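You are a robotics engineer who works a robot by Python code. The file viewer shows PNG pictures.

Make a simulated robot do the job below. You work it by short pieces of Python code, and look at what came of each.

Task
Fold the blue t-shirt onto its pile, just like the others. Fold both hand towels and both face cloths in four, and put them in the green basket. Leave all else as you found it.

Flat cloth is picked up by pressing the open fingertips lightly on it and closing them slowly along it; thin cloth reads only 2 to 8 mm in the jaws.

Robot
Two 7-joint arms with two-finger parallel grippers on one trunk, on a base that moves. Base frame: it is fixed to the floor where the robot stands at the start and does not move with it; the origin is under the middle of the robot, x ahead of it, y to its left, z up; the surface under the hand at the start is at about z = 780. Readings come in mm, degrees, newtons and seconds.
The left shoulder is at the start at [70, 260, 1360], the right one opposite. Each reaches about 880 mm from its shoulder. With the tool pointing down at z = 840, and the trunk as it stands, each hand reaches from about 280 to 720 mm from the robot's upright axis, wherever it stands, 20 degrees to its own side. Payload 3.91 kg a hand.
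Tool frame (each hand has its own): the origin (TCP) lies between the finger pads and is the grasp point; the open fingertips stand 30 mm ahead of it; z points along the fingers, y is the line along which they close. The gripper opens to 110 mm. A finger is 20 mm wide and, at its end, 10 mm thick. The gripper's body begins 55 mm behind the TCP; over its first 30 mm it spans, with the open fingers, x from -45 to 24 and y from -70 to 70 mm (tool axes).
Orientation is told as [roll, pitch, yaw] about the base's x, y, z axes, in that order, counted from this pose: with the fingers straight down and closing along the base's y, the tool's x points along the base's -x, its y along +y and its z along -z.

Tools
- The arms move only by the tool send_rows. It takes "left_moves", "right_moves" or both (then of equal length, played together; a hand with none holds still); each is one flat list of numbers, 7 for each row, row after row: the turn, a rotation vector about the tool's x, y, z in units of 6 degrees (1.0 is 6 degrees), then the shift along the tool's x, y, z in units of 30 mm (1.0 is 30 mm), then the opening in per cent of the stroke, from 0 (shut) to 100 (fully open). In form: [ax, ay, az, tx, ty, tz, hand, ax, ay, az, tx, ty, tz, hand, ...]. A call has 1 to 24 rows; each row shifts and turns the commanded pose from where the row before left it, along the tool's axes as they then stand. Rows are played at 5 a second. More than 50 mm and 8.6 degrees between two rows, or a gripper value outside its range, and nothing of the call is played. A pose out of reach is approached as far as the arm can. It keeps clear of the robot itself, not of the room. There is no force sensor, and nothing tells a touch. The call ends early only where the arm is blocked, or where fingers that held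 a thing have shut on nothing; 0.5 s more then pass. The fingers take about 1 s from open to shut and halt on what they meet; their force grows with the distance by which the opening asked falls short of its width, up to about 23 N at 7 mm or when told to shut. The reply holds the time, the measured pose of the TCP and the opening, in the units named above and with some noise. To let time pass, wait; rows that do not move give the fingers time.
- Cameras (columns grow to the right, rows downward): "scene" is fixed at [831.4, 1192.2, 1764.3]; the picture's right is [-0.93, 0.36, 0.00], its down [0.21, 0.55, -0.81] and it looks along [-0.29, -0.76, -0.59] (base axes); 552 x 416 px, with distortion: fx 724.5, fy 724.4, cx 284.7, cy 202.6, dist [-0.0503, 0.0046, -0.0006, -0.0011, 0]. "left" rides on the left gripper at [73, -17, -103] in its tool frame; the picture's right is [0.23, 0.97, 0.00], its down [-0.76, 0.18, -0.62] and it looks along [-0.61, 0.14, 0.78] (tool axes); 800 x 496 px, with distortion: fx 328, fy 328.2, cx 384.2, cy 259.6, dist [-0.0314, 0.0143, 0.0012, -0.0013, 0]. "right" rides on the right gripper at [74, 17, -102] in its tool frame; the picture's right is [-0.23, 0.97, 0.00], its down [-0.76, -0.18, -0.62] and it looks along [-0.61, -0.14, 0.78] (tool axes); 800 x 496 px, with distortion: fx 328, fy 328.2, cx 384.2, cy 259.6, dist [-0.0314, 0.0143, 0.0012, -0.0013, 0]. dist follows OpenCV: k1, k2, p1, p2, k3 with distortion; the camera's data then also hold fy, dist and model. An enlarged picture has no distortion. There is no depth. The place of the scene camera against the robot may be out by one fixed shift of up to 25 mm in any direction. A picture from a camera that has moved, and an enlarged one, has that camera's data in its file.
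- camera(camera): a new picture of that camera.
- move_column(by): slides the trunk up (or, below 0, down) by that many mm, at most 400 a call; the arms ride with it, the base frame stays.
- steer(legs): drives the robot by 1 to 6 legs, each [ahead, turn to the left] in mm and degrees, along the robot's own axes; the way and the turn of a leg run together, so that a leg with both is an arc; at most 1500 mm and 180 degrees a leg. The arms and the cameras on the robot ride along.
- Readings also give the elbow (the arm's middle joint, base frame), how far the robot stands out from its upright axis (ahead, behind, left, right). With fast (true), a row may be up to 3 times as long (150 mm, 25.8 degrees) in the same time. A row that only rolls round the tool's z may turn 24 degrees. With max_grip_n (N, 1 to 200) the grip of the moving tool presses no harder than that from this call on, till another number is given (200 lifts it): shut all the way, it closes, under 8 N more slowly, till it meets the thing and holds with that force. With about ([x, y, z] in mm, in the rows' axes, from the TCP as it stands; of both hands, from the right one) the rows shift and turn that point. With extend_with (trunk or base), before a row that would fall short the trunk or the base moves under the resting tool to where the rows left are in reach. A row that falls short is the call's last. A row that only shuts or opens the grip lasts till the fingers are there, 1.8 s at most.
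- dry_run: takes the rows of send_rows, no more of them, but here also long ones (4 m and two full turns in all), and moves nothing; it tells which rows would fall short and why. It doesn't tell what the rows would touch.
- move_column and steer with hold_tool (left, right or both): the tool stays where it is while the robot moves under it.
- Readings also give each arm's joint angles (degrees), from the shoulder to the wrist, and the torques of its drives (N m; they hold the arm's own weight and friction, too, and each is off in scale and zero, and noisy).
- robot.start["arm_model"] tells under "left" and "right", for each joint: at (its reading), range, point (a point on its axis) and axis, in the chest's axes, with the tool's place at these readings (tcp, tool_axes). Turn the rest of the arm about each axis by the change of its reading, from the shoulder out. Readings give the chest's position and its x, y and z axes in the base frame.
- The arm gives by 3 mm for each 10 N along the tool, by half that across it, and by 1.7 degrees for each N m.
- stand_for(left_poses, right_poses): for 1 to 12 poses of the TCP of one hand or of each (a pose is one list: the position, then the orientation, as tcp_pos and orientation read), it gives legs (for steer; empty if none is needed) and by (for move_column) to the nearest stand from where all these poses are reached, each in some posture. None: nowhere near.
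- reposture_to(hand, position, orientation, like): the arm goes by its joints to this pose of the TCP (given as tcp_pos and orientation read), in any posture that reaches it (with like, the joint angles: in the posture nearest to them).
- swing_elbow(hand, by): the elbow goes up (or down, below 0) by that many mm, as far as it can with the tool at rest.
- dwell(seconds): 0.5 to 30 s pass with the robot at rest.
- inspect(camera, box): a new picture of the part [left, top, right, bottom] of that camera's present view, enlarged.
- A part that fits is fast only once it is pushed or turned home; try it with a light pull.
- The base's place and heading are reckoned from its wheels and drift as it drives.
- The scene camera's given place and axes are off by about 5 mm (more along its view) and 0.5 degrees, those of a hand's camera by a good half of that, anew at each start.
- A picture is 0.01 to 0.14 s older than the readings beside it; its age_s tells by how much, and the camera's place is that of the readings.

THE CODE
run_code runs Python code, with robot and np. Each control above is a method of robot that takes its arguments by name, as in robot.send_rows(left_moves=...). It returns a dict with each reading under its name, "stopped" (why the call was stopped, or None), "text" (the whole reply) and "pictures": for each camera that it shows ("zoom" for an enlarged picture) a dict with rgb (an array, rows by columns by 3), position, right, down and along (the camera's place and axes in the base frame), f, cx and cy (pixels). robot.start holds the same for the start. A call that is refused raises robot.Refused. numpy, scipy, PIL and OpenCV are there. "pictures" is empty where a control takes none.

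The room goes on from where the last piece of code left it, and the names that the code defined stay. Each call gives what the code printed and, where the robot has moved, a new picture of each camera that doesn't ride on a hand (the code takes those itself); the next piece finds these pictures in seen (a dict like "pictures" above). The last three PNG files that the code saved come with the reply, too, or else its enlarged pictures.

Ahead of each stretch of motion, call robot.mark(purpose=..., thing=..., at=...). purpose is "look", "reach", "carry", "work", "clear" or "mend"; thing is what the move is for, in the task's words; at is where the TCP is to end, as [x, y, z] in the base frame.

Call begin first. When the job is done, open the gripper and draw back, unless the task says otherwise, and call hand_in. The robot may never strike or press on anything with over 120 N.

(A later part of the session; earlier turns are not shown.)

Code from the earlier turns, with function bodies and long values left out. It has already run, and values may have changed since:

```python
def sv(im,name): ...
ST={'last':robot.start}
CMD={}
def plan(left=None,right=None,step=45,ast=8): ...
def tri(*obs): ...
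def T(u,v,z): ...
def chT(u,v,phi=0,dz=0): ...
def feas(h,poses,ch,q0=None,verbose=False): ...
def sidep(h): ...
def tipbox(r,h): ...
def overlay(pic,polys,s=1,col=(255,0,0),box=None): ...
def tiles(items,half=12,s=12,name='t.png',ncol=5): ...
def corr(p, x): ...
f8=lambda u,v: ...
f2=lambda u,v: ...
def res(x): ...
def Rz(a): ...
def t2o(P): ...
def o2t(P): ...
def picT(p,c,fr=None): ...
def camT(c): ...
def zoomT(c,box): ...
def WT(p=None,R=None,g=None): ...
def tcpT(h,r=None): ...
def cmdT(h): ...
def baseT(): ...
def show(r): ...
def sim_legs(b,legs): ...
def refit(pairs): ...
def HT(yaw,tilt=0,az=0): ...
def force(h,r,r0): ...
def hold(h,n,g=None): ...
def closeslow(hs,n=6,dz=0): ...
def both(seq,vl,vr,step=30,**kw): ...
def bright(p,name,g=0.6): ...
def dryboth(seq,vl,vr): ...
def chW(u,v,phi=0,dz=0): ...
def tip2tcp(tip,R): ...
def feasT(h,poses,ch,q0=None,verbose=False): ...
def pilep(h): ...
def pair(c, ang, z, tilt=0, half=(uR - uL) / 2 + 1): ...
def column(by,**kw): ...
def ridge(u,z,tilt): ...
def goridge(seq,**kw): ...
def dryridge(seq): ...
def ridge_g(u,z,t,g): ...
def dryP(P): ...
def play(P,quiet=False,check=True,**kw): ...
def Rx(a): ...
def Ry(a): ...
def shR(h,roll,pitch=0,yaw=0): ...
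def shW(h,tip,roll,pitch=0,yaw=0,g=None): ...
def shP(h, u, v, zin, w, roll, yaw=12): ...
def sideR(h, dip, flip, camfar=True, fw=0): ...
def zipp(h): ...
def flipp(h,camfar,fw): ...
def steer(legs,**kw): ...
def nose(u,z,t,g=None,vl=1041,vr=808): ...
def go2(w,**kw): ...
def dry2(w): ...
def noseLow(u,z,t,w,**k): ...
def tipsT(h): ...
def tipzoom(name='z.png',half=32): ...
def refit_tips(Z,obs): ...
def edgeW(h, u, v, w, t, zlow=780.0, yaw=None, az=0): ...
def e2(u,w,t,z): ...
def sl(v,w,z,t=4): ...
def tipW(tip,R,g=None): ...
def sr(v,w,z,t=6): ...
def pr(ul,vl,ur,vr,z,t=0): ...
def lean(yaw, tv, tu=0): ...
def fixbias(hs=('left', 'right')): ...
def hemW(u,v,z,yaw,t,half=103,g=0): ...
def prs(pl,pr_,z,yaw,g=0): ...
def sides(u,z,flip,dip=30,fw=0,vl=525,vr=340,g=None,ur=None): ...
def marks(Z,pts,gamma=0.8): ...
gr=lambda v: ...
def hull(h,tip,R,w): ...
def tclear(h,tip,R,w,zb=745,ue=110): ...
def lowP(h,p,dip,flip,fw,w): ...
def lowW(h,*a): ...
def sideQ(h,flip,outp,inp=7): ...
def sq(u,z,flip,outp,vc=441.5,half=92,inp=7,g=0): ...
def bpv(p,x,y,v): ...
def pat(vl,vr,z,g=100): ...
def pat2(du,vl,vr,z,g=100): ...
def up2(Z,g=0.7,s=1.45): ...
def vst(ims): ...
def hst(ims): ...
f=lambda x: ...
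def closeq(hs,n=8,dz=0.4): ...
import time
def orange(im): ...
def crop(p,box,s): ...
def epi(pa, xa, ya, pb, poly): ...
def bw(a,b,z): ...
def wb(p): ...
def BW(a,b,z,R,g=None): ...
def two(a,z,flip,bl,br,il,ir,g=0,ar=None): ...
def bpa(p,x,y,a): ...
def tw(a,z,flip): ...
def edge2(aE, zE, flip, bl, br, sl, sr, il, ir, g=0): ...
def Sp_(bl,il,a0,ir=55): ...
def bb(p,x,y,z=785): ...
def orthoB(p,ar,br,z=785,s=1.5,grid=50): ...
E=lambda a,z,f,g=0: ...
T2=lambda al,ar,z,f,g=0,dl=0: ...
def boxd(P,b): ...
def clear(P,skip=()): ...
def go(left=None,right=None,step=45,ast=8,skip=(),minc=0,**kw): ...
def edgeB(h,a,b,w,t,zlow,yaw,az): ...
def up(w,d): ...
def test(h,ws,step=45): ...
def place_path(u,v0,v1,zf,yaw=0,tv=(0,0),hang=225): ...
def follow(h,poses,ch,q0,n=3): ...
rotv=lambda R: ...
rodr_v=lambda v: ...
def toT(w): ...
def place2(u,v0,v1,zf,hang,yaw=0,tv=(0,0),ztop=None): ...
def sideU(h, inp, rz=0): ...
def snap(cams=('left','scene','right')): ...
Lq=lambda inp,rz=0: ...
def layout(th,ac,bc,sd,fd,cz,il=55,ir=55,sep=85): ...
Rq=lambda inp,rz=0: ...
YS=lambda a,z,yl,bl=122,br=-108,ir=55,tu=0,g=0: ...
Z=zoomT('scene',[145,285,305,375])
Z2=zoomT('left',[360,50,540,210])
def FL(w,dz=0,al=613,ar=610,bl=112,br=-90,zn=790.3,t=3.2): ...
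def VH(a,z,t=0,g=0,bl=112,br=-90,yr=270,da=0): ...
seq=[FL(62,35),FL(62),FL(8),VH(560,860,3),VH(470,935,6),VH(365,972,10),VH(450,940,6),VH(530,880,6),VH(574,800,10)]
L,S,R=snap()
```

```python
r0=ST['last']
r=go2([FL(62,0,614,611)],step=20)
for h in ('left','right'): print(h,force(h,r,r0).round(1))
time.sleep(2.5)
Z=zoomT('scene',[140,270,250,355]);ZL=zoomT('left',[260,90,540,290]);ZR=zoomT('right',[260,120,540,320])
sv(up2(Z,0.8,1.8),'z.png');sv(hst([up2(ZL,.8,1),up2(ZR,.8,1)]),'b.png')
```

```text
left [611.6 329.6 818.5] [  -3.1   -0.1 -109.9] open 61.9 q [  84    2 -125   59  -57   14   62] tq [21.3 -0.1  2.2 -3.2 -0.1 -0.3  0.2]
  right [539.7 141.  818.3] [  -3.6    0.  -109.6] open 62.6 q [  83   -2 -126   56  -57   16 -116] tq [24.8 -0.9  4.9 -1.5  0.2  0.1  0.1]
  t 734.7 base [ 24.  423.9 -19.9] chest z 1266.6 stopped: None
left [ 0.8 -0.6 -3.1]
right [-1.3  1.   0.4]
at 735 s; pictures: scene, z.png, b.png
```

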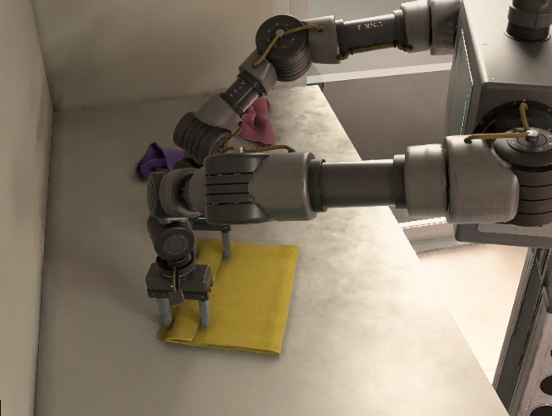

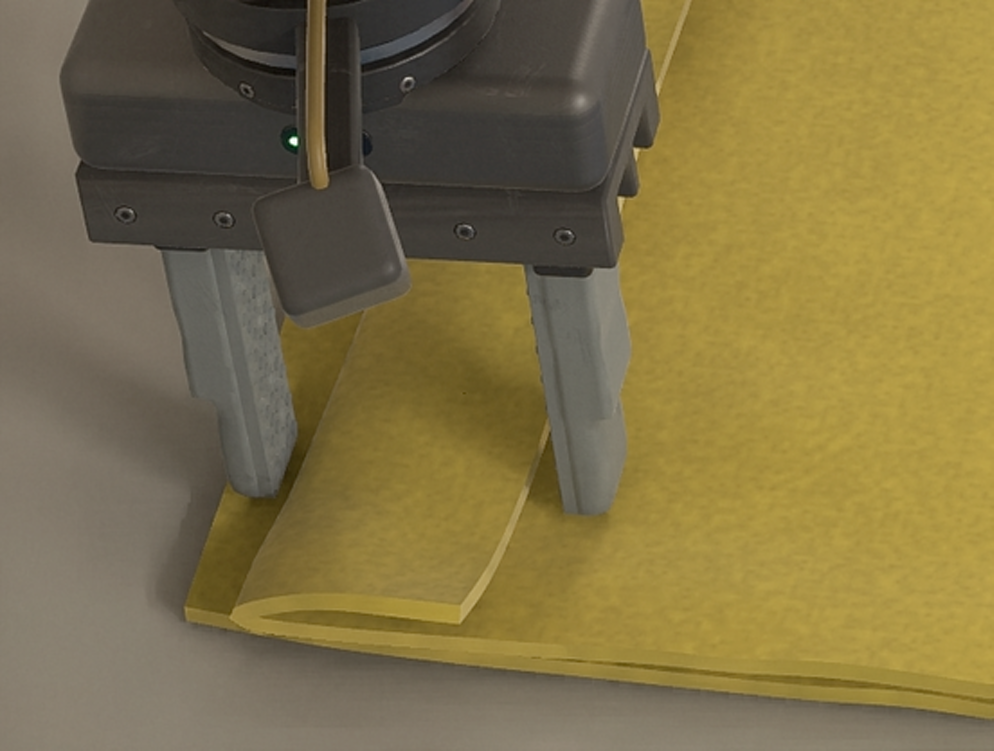

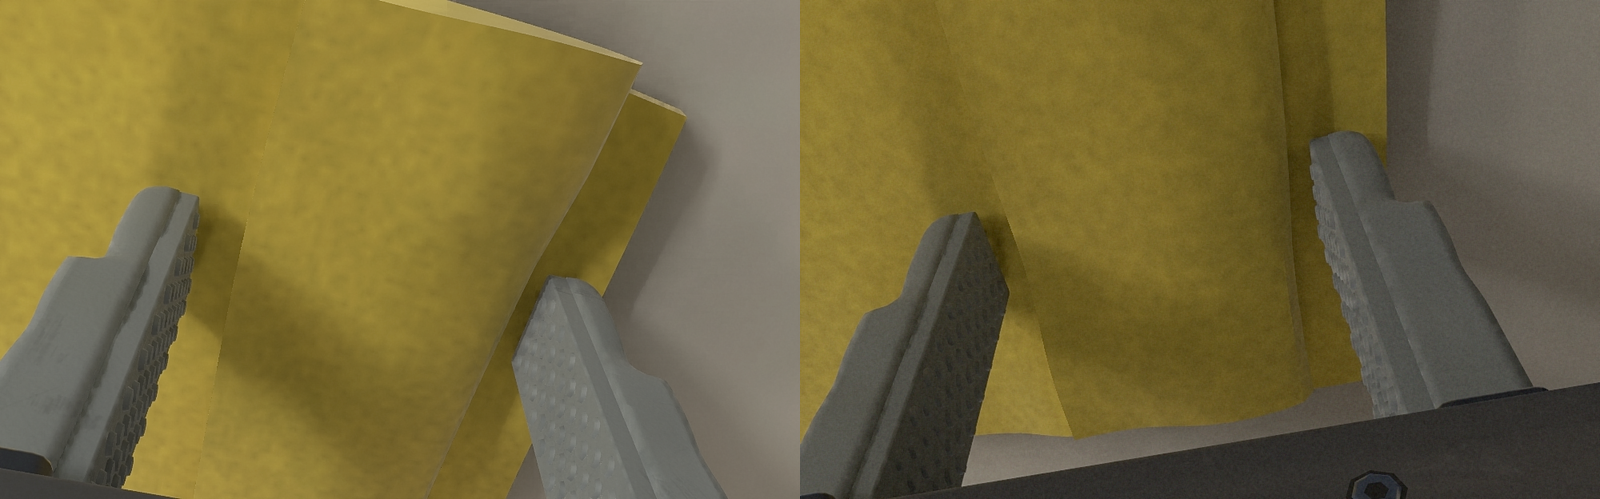

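```python
seq=[FL(w,0,613,610) for w in (56,50,44,38,32,26)]
r=go2(seq)
for h in ('left','right'): print(h,force(h,r,r0).round(1))
time.sleep(2.5)
Z=zoomT('scene',[140,270,250,355]);ZL=zoomT('left',[260,90,540,290]);ZR=zoomT('right',[260,120,540,320])
sv(up2(Z,0.8,1.8),'z.png');sv(hst([up2(ZL,.8,1),up2(ZR,.8,1)]),'b.png')
```

```text
left [627.5 323.8 819.2] [  -3.3   -0.2 -109.9] open 24.8 q [  83    0 -127   52  -57   19   59] tq [22.5  0.3  2.1 -3.3 -0.1 -0.3  0.2]
  right [555.6 135.7 819.2] [  -3.2    0.1 -109.7] open 26.2 q [  83   -4 -128   50  -57   20 -119] tq [24.5 -2.1  4.7 -2.9  0.2  0.2  0. ]
  t 736.6 base [ 24.  423.9 -19.9] chest z 1266.5 stopped: None
left [ 1.   0.3 -0.6]
right [ 1.8  1.3 -2.3]
at 737 s; pictures: scene, z.png, b.png
```

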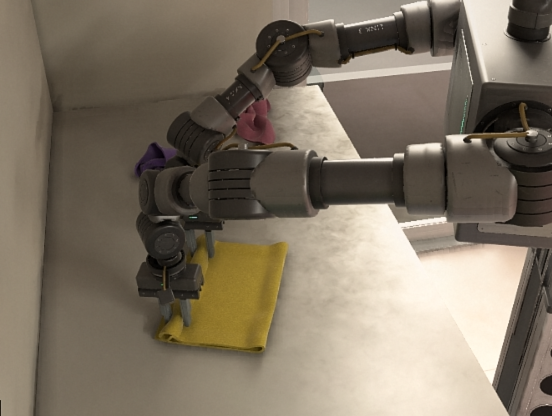

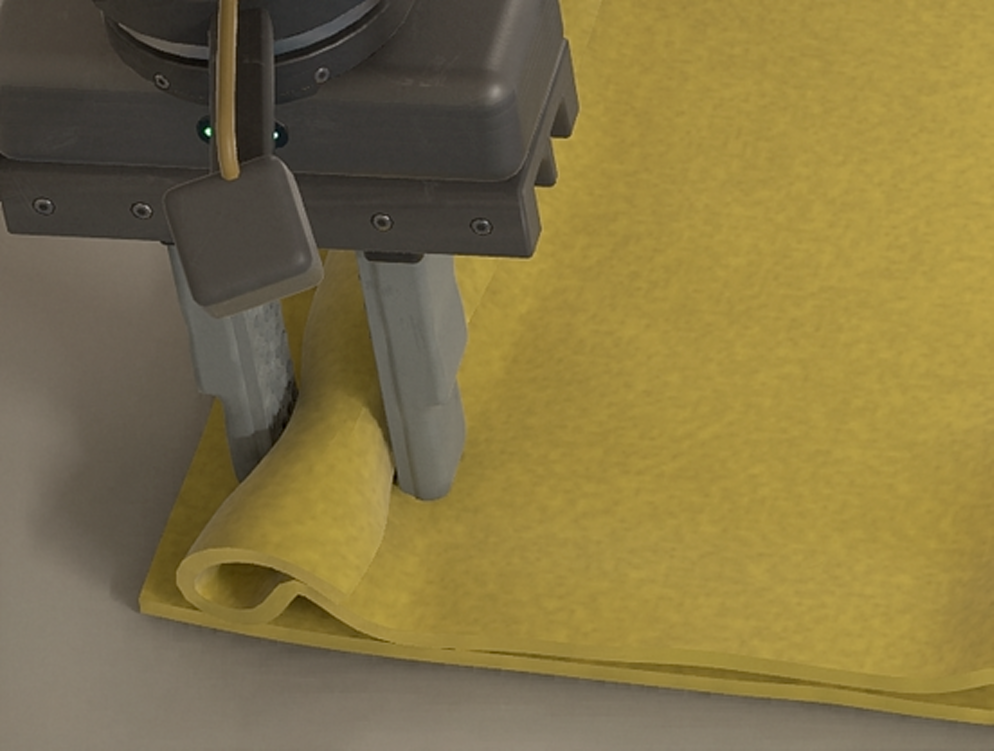

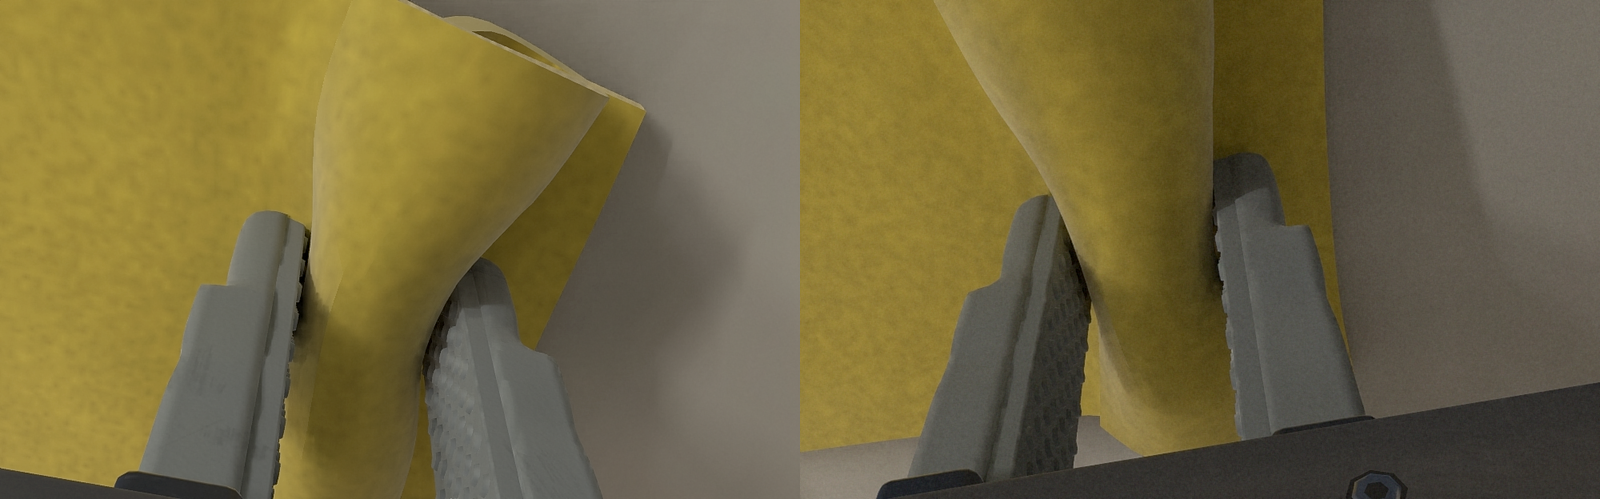

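```python
r=closeq(('left','right'),4,0.8)
print(r['left_opening'],r['right_opening'])
r=go2([VH(590,825,3),VH(560,870,3)],step=30)
L,S,R=snap()
Z=zoomT('scene',[130,230,310,370]);sv(up2(Z,0.8,2),'z.png')
sv(hst([L['rgb'],R['rgb']]),'b.png')
```

```text
left [627.8 323.3 821.2] [  -3.4   -0.3 -109.9] open 9.9 q [  83    0 -127   52  -57   19   59] tq [21.6 -0.4  1.5 -3.6 -0.1 -0.3  0.2]
  right [555.6 135.4 820.4] [  -3.7    0.2 -109.7] open 12.2 q [  83   -4 -128   49  -57   21 -120] tq [24.6  0.2  4.3 -2.8 -0.1  0.   0. ]
  t 739.1 base [ 24.  423.9 -19.9] chest z 1266.5 stopped: None
9.9 12.2
  left [591.1 337.5 898.9] [  -3.    -0.2 -109.9] open 8.8 q [  92    8 -118   77  -64   11   70] tq [21.6  0.2  3.3 -2.9 -0.2 -0.1  0.2]
  right [522.  147.6 899.1] [  -3.2   -0.2 -109.7] open 11.9 q [  93    4 -120   74  -63   13 -108] tq [24.8 -0.3  6.1 -2.4  0.1  0.3 -0.1]
  t 740.6 base [ 24.  423.9 -19.9] chest z 1266.5 stopped: None
at 741 s; pictures: scene, z.png, b.png
```

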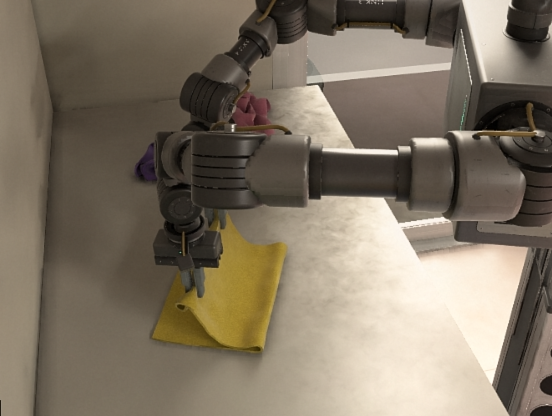

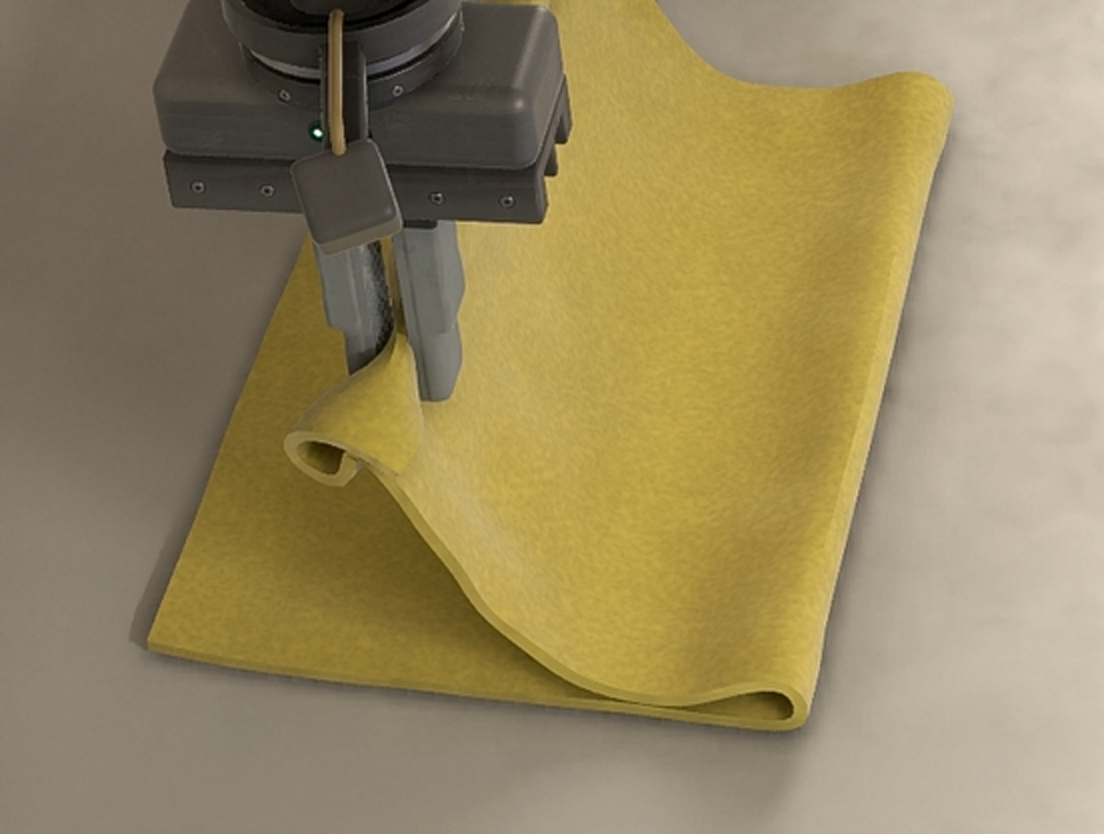

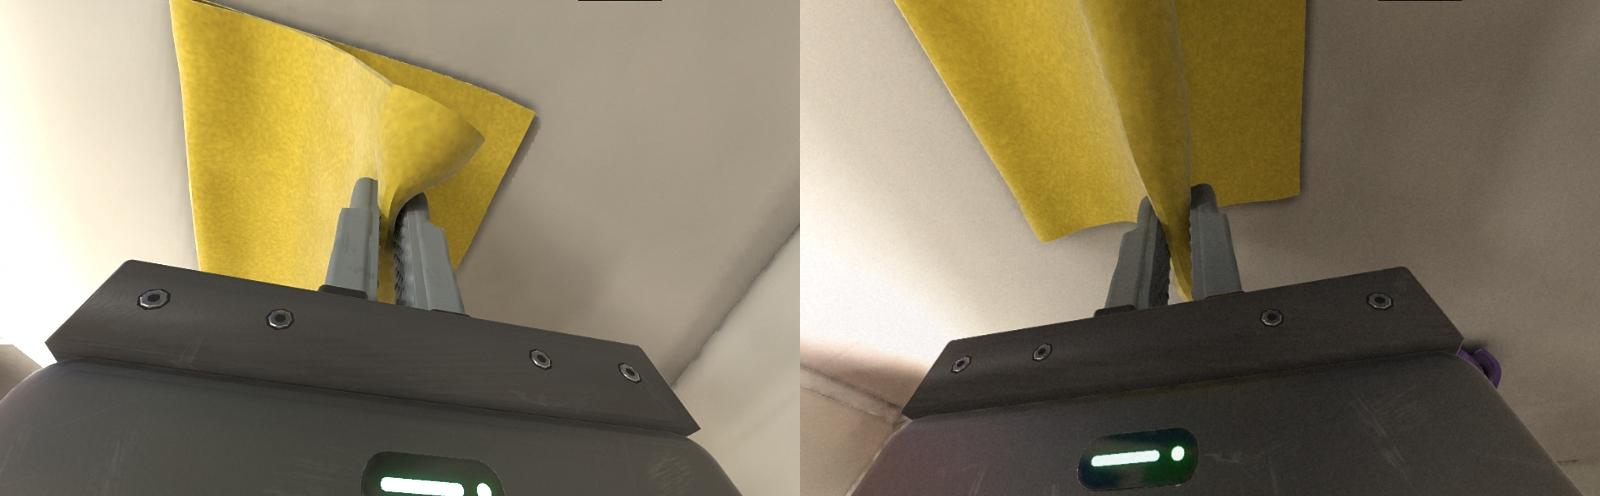

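```python
print('far L',bb(L,535,112,784.5),bb(Z,148/2,640/2,784.5),' far R',bb(R,500,194,784.5),bb(R,505,0,784.5))
print('fold L',bb(L,170,2,792),bb(Z,808/2,708/2,790),' fold R',bb(R,243,240,792),bb(R,95,0,792))
print('near edge of bottom',bb(Z,600/2,708/2,784.5))
```

```text
far L [641. 150. 784.] [642. 150. 784.]  far R [ 635. -143.  784.] [639. -29. 784.]
fold L [431. 155. 792.] [432. 159. 790.]  fold R [ 431. -141.  792.] [430.  19. 792.]
near edge of bottom [496. 161. 785.]
at 741 s; pictures: none, as the robot has not moved
```

```python
seq=[VH(480,915,3),VH(410,922,3),VH(372,916,3),VH(440,903,3,da=-1),VH(495,862,3,da=-2),VH(526,815,3,da=-2.5)]
print(dryP(plan([a for a,b in seq],[b for a,b in seq],32)))
r=go2(seq,step=32)
L,S,R=snap()
Z=zoomT('scene',[130,230,310,370]);sv(up2(Z,0.8,2),'z.png')
sv(hst([L['rgb'],R['rgb']]),'b.png')
```

```text
(True, 'every row is in reach')
  left [558.3 348.7 844.2] [  -3.    -0.2 -109.9] open 8.8 q [  86    9 -119   80  -61    4   72] tq [21.5  0.7  3.7 -1.7 -0.1 -0.2  0.2]
  right [486.5 160.5 844. ] [  -3.1   -0.2 -109.6] open 11.9 q [  86    6 -120   79  -61    5 -106] tq [24.4 -0.1  6.8 -1.2  0.2  0.1  0.1]
  t 744.2 base [ 24.  423.9 -19.9] chest z 1266.5 stopped: None
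at 744 s; pictures: scene, z.png, b.png
```

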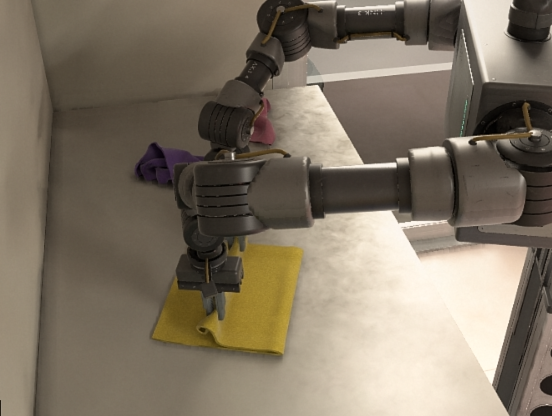

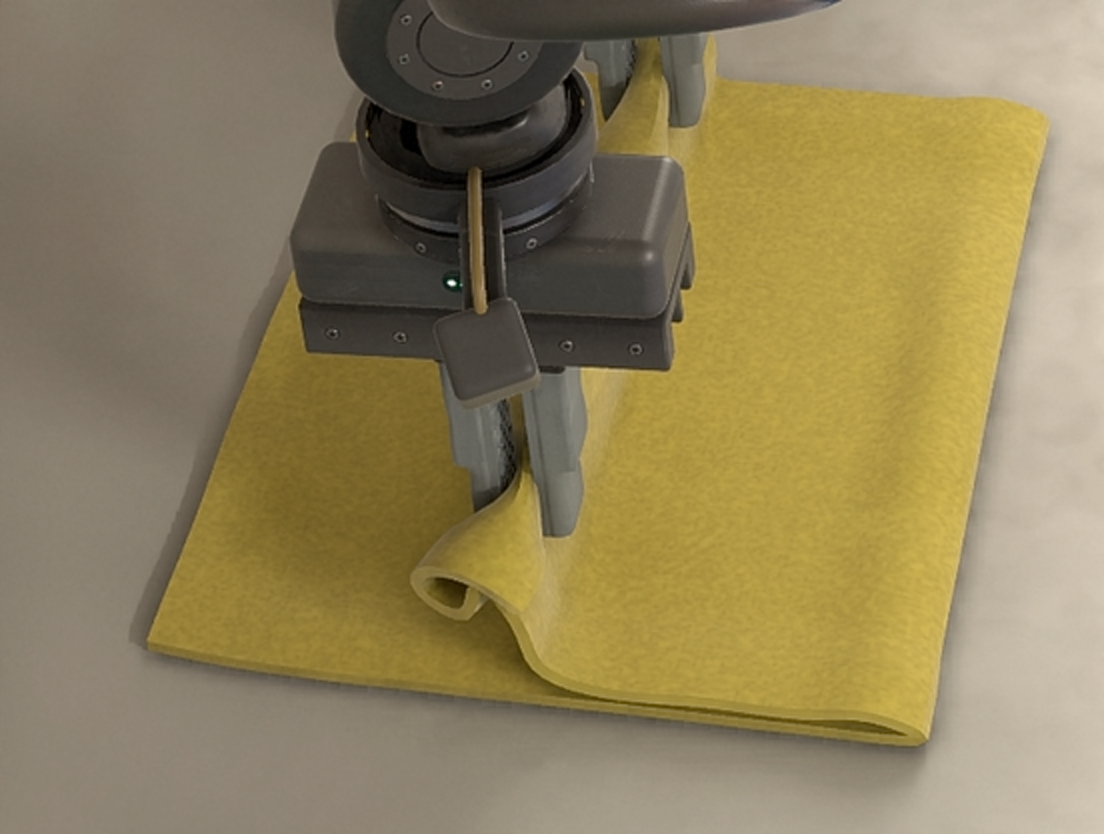

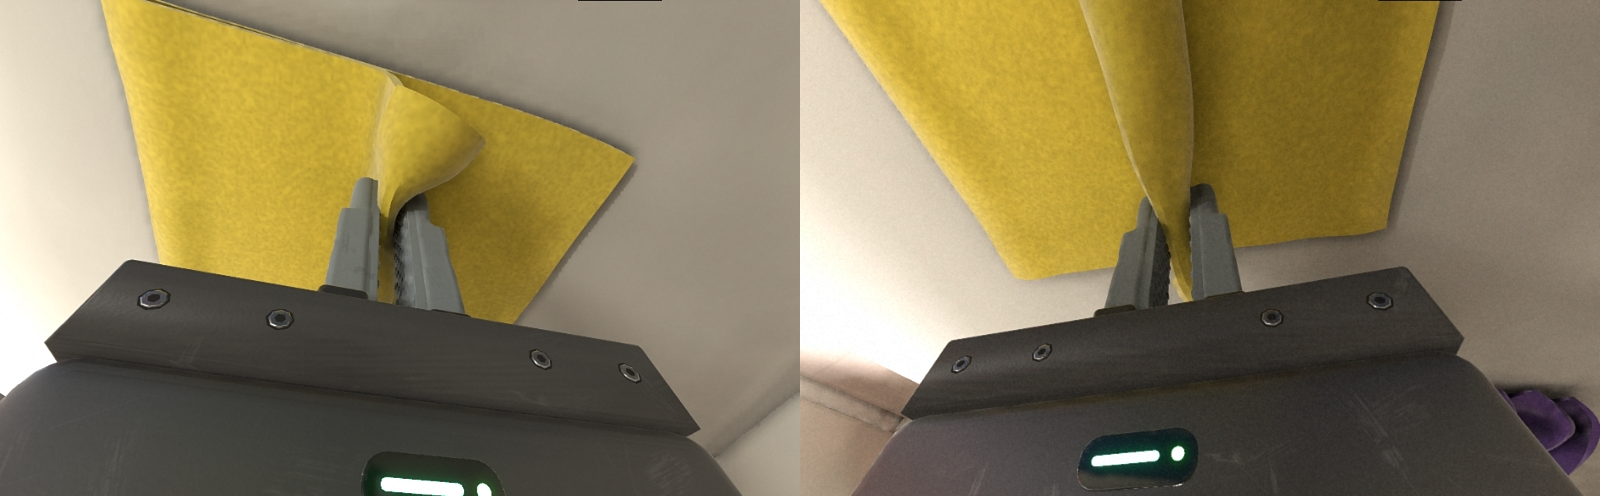

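```python
print('far L',bb(L,633,157,784.5),' far R',bb(R,587,227,784.5))
print('fold L',bb(L,103,0,787),bb(L,158,258,787),bb(Z,931/2,738/2,786),' fold R',bb(R,213,277,788),bb(R,16,0,788))
```

```text
far L [640. 151. 784.]  far R [ 635. -142.  784.]
fold L [397. 155. 787.] [393.  18. 787.] [394. 163. 786.]  fold R [ 394. -135.  788.] [398.  17. 788.]
at 744 s; pictures: none, as the robot has not moved
```

```python
def NF(a,z,w,da=-3,t=0):  # near finger's inner face at a
    return BW(a+w/2,112,z,HT(-90,t,180),w/1.1),BW(a+da+w/2,-90,z,HT(270,t,180),w/1.1)
r=go2([VH(535,802,1.5,da=-3),VH(538,792.5,0,da=-3),NF(533,792.5,25),NF(533,792.5,45),NF(533,792.5,65),NF(533,792.5,85),NF(533,792.5,100)],step=32)
L,S,R=snap()
Z=zoomT('scene',[130,230,310,370]);sv(up2(Z,0.8,2),'z.png')
sv(hst([L['rgb'],R['rgb']]),'b.png')
```

```text
left [609.5 329.6 822.3] [   0.1   -0.1 -110.1] open 100.3 q [  84    4 -123   64  -57    8   64] tq [22.4  0.   2.9 -2.5  0.  -0.3  0.3]
  right [538.4 141.7 822.3] [   0.     0.3 -109.6] open 100.6 q [  84    1 -123   62  -57    9 -115] tq [24.2 -1.4  6.1 -2.2  0.3  0.2 -0.1]
  t 746.3 base [ 24.  423.9 -19.9] chest z 1266.8 stopped: None
at 746 s; pictures: scene, z.png, b.png
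```

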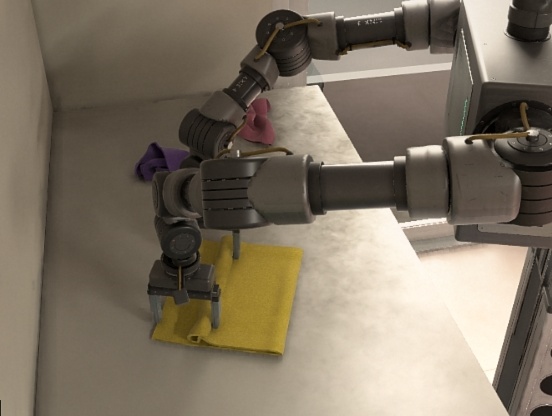

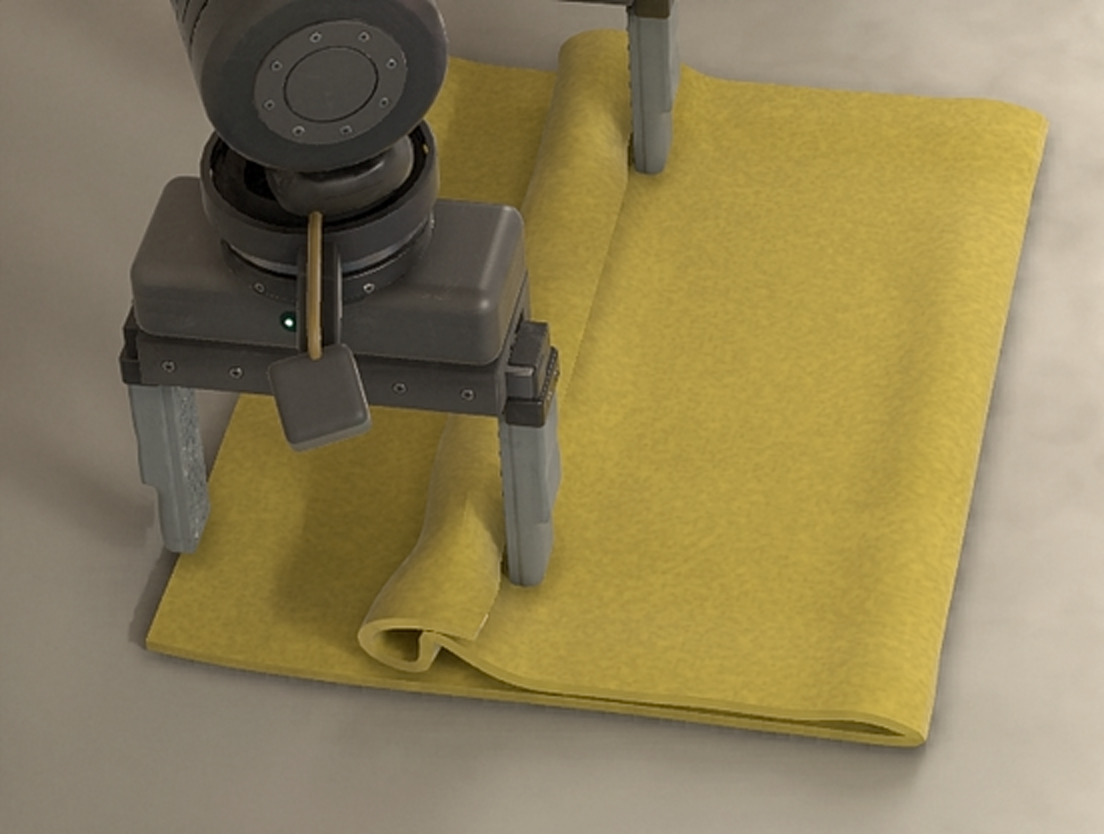

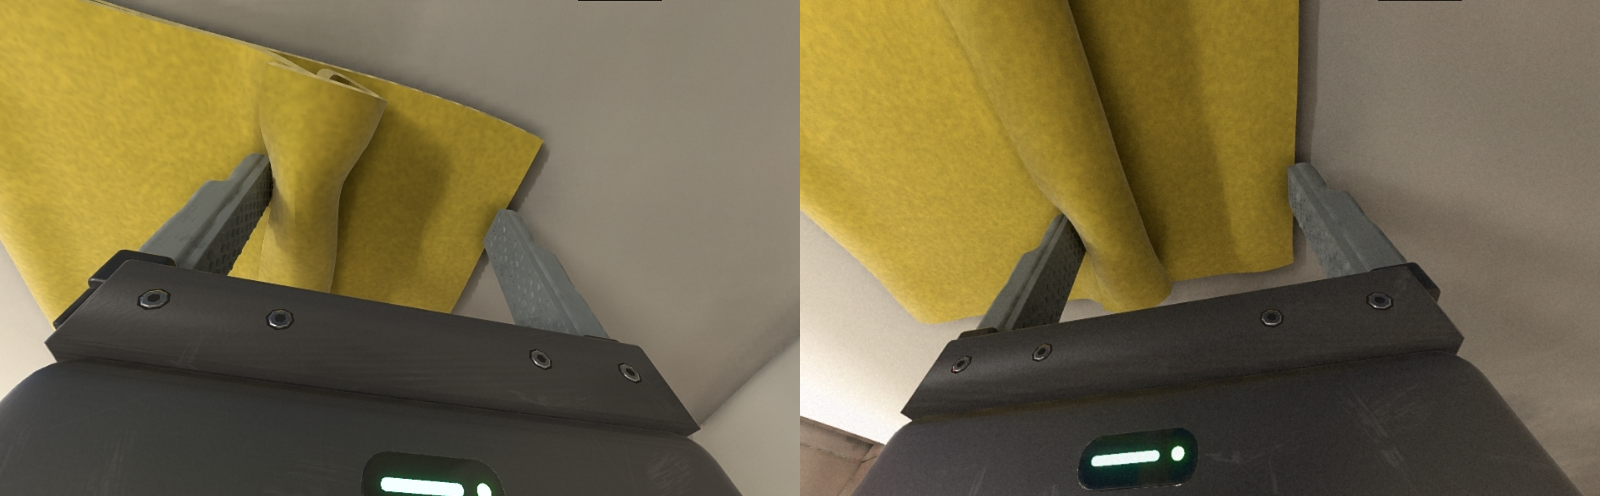

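```python
r=go2([NF(540,797,96),NF(565,797,86),NF(590,795.5,74)],step=14)
L,S,R=snap()
Z=zoomT('scene',[130,230,310,370]);sv(up2(Z,0.8,2),'z.png')
sv(hst([L['rgb'],R['rgb']]),'b.png')
```

```text
left [651.7 315.3 825.4] [   0.    -0.1 -110. ] open 73.8 q [  82   -2 -127   46  -57   18   56] tq [23.  -0.3  1.9 -3.9  0.  -0.3  0.2]
  right [579.6 126.7 824.3] [  -0.2    0.1 -109.6] open 73.8 q [  82   -6 -128   43  -57   20 -123] tq [26.3 -0.9  4.1 -3.2  0.2  0.1  0.1]
  t 747.9 base [ 24.  423.9 -19.9] chest z 1266.8 stopped: None
at 748 s; pictures: scene, z.png, b.png
```

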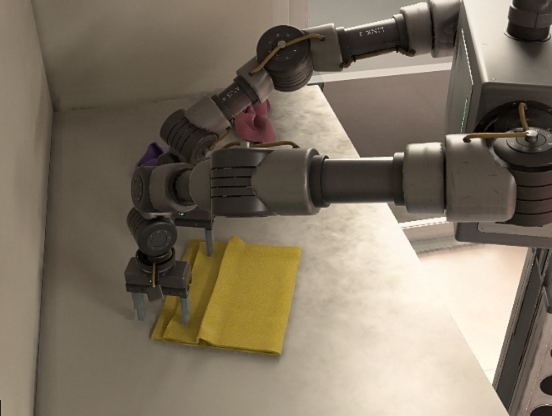

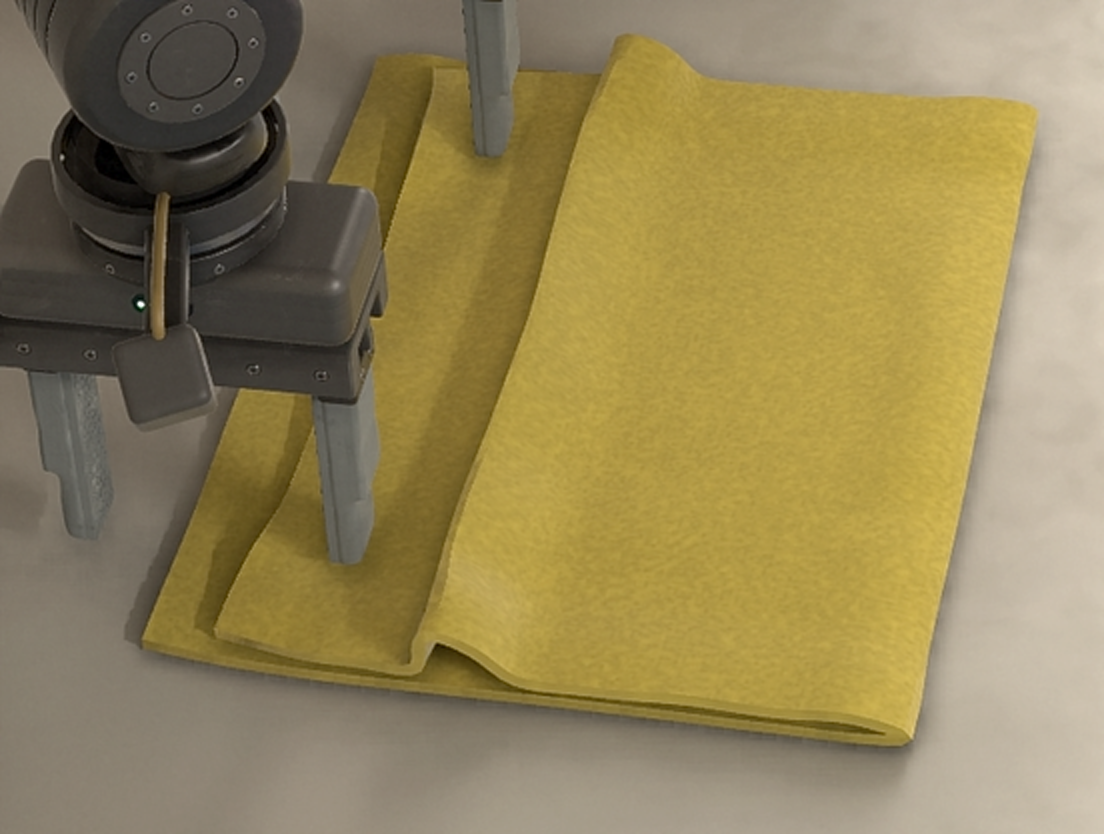

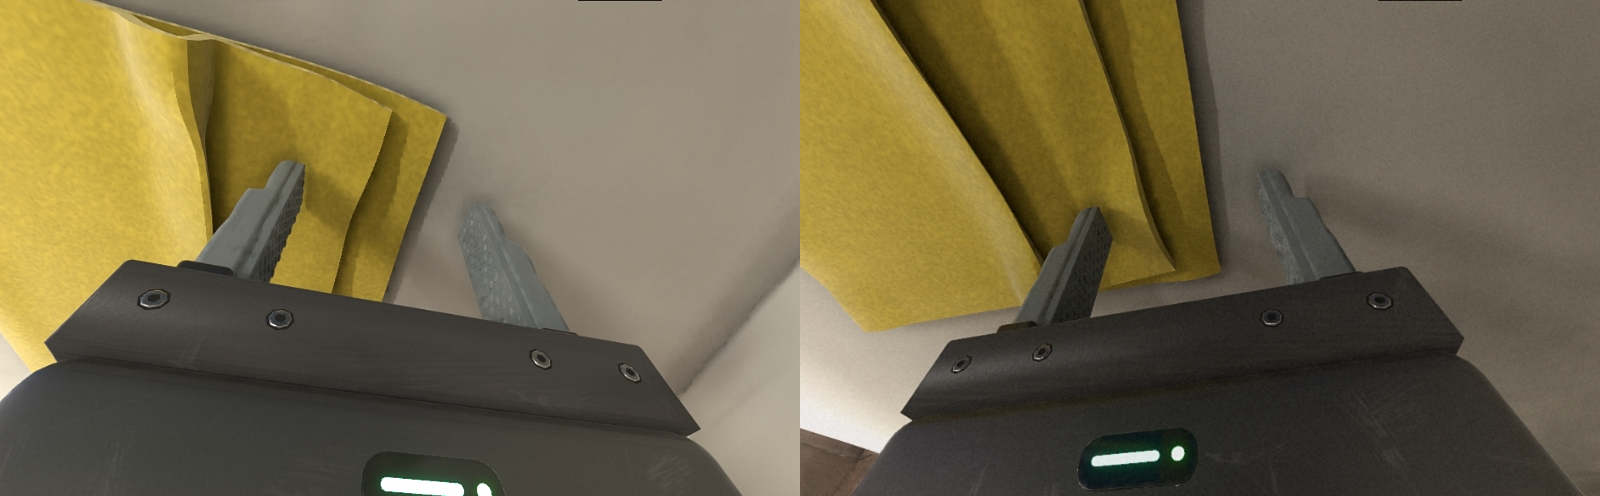

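```python
print('top',bb(L,391,110,792),bb(L,335,285,792),bb(R,373,270,792),bb(R,285,0,792),'bot',bb(L,447,117,784.5),bb(R,420,272,784.5))
r=go2([NF(591,790.2,74),NF(591,790.2,74),NF(603,790.2,74),NF(614,790.2,74)],step=8)
L,S,R=snap()
Z=zoomT('scene',[130,230,310,370]);sv(up2(Z,0.8,2),'z.png')
sv(hst([L['rgb'],R['rgb']]),'b.png')
```

```text
top [620. 149. 792.] [612.  52. 792.] [ 613. -128.  792.] [613.  -8. 792.] bot [644. 150. 784.] [ 638. -142.  784.]
  left [673.7 306.8 819.8] [   0.    -0.1 -110. ] open 73.8 q [  79   -9 -135   29  -56   30   51] tq [23.4 -0.9  0.8 -4.7 -0.1 -0.3  0.2]
  right [601.9 118.9 819.5] [  -0.3    0.2 -109.6] open 73.8 q [  77  -13 -139   23  -56   35 -128] tq [25.3 -2.4  2.2 -4.9  0.2  0.1  0. ]
  t 749.7 base [ 24.  423.9 -19.9] chest z 1266.5 stopped: None
at 750 s; pictures: scene, z.png, b.png
```

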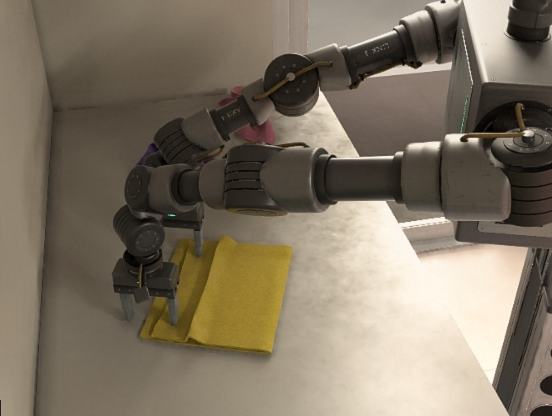

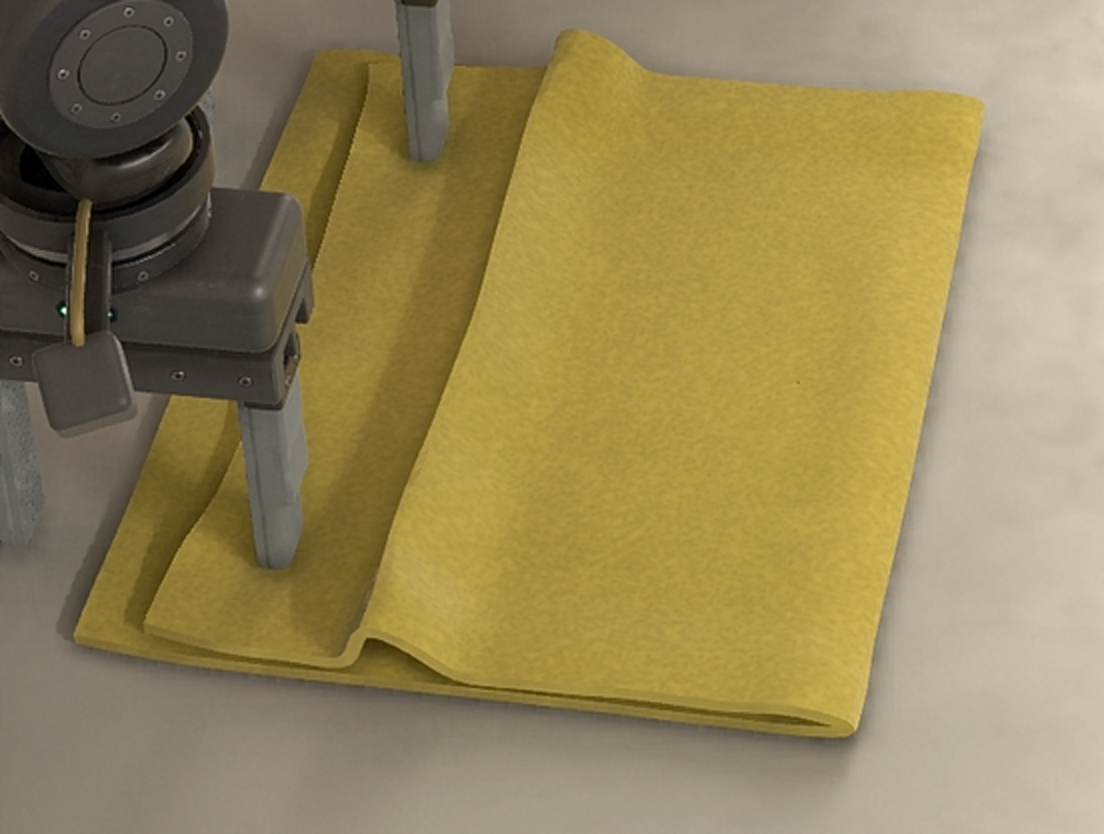

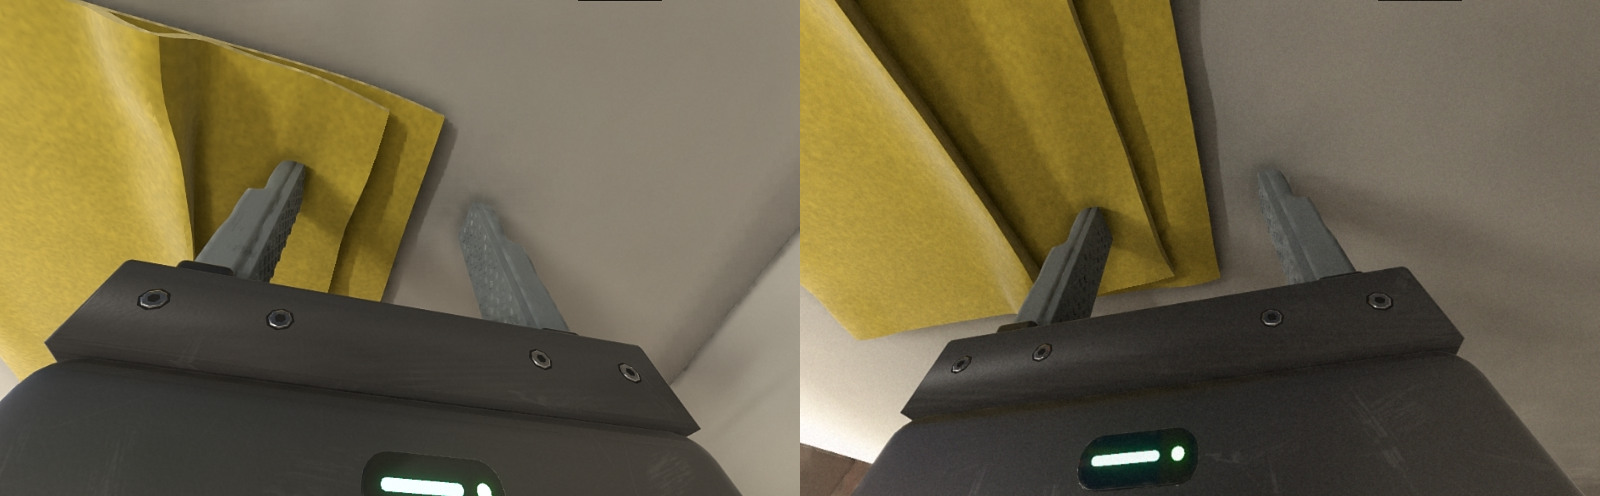

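```python
print('top',bb(L,388,107,792),bb(L,330,285,792),bb(R,372,272,792),bb(R,270,0,792),'bot',bb(L,444,117,784.5),bb(R,420,277,784.5))
print('ridge',bb(Z,345/2,655/2,790),bb(Z,368/2,632/2,803),bb(Z,455/2,673/2,790),'fold',bb(Z,861/2,728/2,786),bb(R,57,339,788))
def ROT(th,c,z,w=92,sep=101):
    d=Rz(th)@np.array([0,sep,0.])
    return BW(c[0]+d[0],c[1]+d[1],z,HT(-90+th),w/1.1),BW(c[0]-d[0],c[1]-d[1],z,HT(270+th),w/1.1)
for cend in ((500,0),(500,-15),(480,0),(520,0)):
    c0=np.array([577,11.]);seq=[NF(614,815,74),NF(531,815,72),NF(531,790,72),NF(531,790,92)]+[ROT(-90*k/6,c0+(np.array(cend)-c0)*k/6,790) for k in range(1,7)]
    P=plan([a for a,b in seq],[b for a,b in seq]);ok,t=dryP(P);print(cend,len(P['left']),t[:300])
```

```text
top [642. 150. 792.] [633.  56. 792.] [ 637. -125.  792.] [633.  -7. 792.] bot [665. 150. 784.] [ 661. -141.  784.]
ridge [577. 154. 790.] [569. 156. 803.] [542. 157. 790.] fold [415. 161. 786.] [ 415. -139.  788.]
(500, 0) 17 every row is in reach
(500, -15) 17 every row is in reach
(480, 0) 17 every row is in reach
(520, 0) 17 left hand would fall short: row 16, 17 (row 16: the arm would meet the other arm; short by 6.0 mm and 3.0 degrees; the last pose is in reach with the trunk moved by -350.0 mm; with extend_with the robot looks for a place from which the rows are in reach)
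right hand would fall short: row 17 (row 17:
at 750 s; pictures: scene
```

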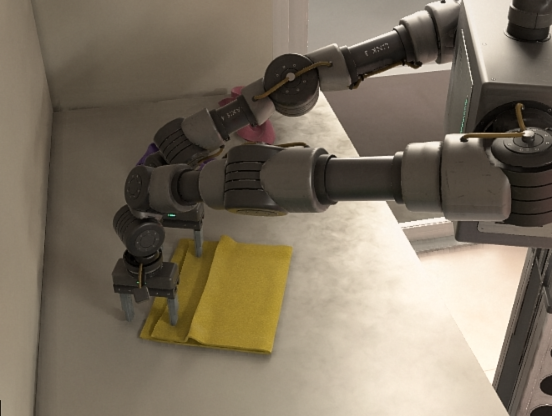

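```python
r=go2([NF(612,812,76),NF(560,822,80),NF(517,812,82)],quiet=True);r0=r
r=go2([NF(515,789.8,82),NF(515,789.8,82),NF(515,789.8,88),NF(515,789.8,94),NF(515,789.8,100),NF(515,789.8,106)],step=15)
for h in ('left','right'): print(h,force(h,r,r0).round(1))
L,S,R=snap()
Z=zoomT('scene',[130,230,310,370]);sv(up2(Z,0.8,2),'z.png')
sv(hst([L['rgb'],R['rgb']]),'b.png')
```

```text
left [596.2 335.3 819.8] [  -0.1    0.  -110. ] open 105.4 q [  83    6 -120   68  -59    4   65] tq [21.5  0.1  3.1 -2.  -0.1 -0.3  0.3]
  right [524.5 146.6 819.9] [  -0.2   -0.1 -109.6] open 106.4 q [  81    3 -117   65  -62    3 -116] tq [24.3 -1.2  5.6 -1.9  0.3  0.1 -0.1]
  t 753.0 base [ 24.  423.9 -19.9] chest z 1266.0 stopped: None
left [0.3 0.8 0.4]
right [ 1.5 -1.2 -1.8]
at 753 s; pictures: scene, z.png, b.png
```

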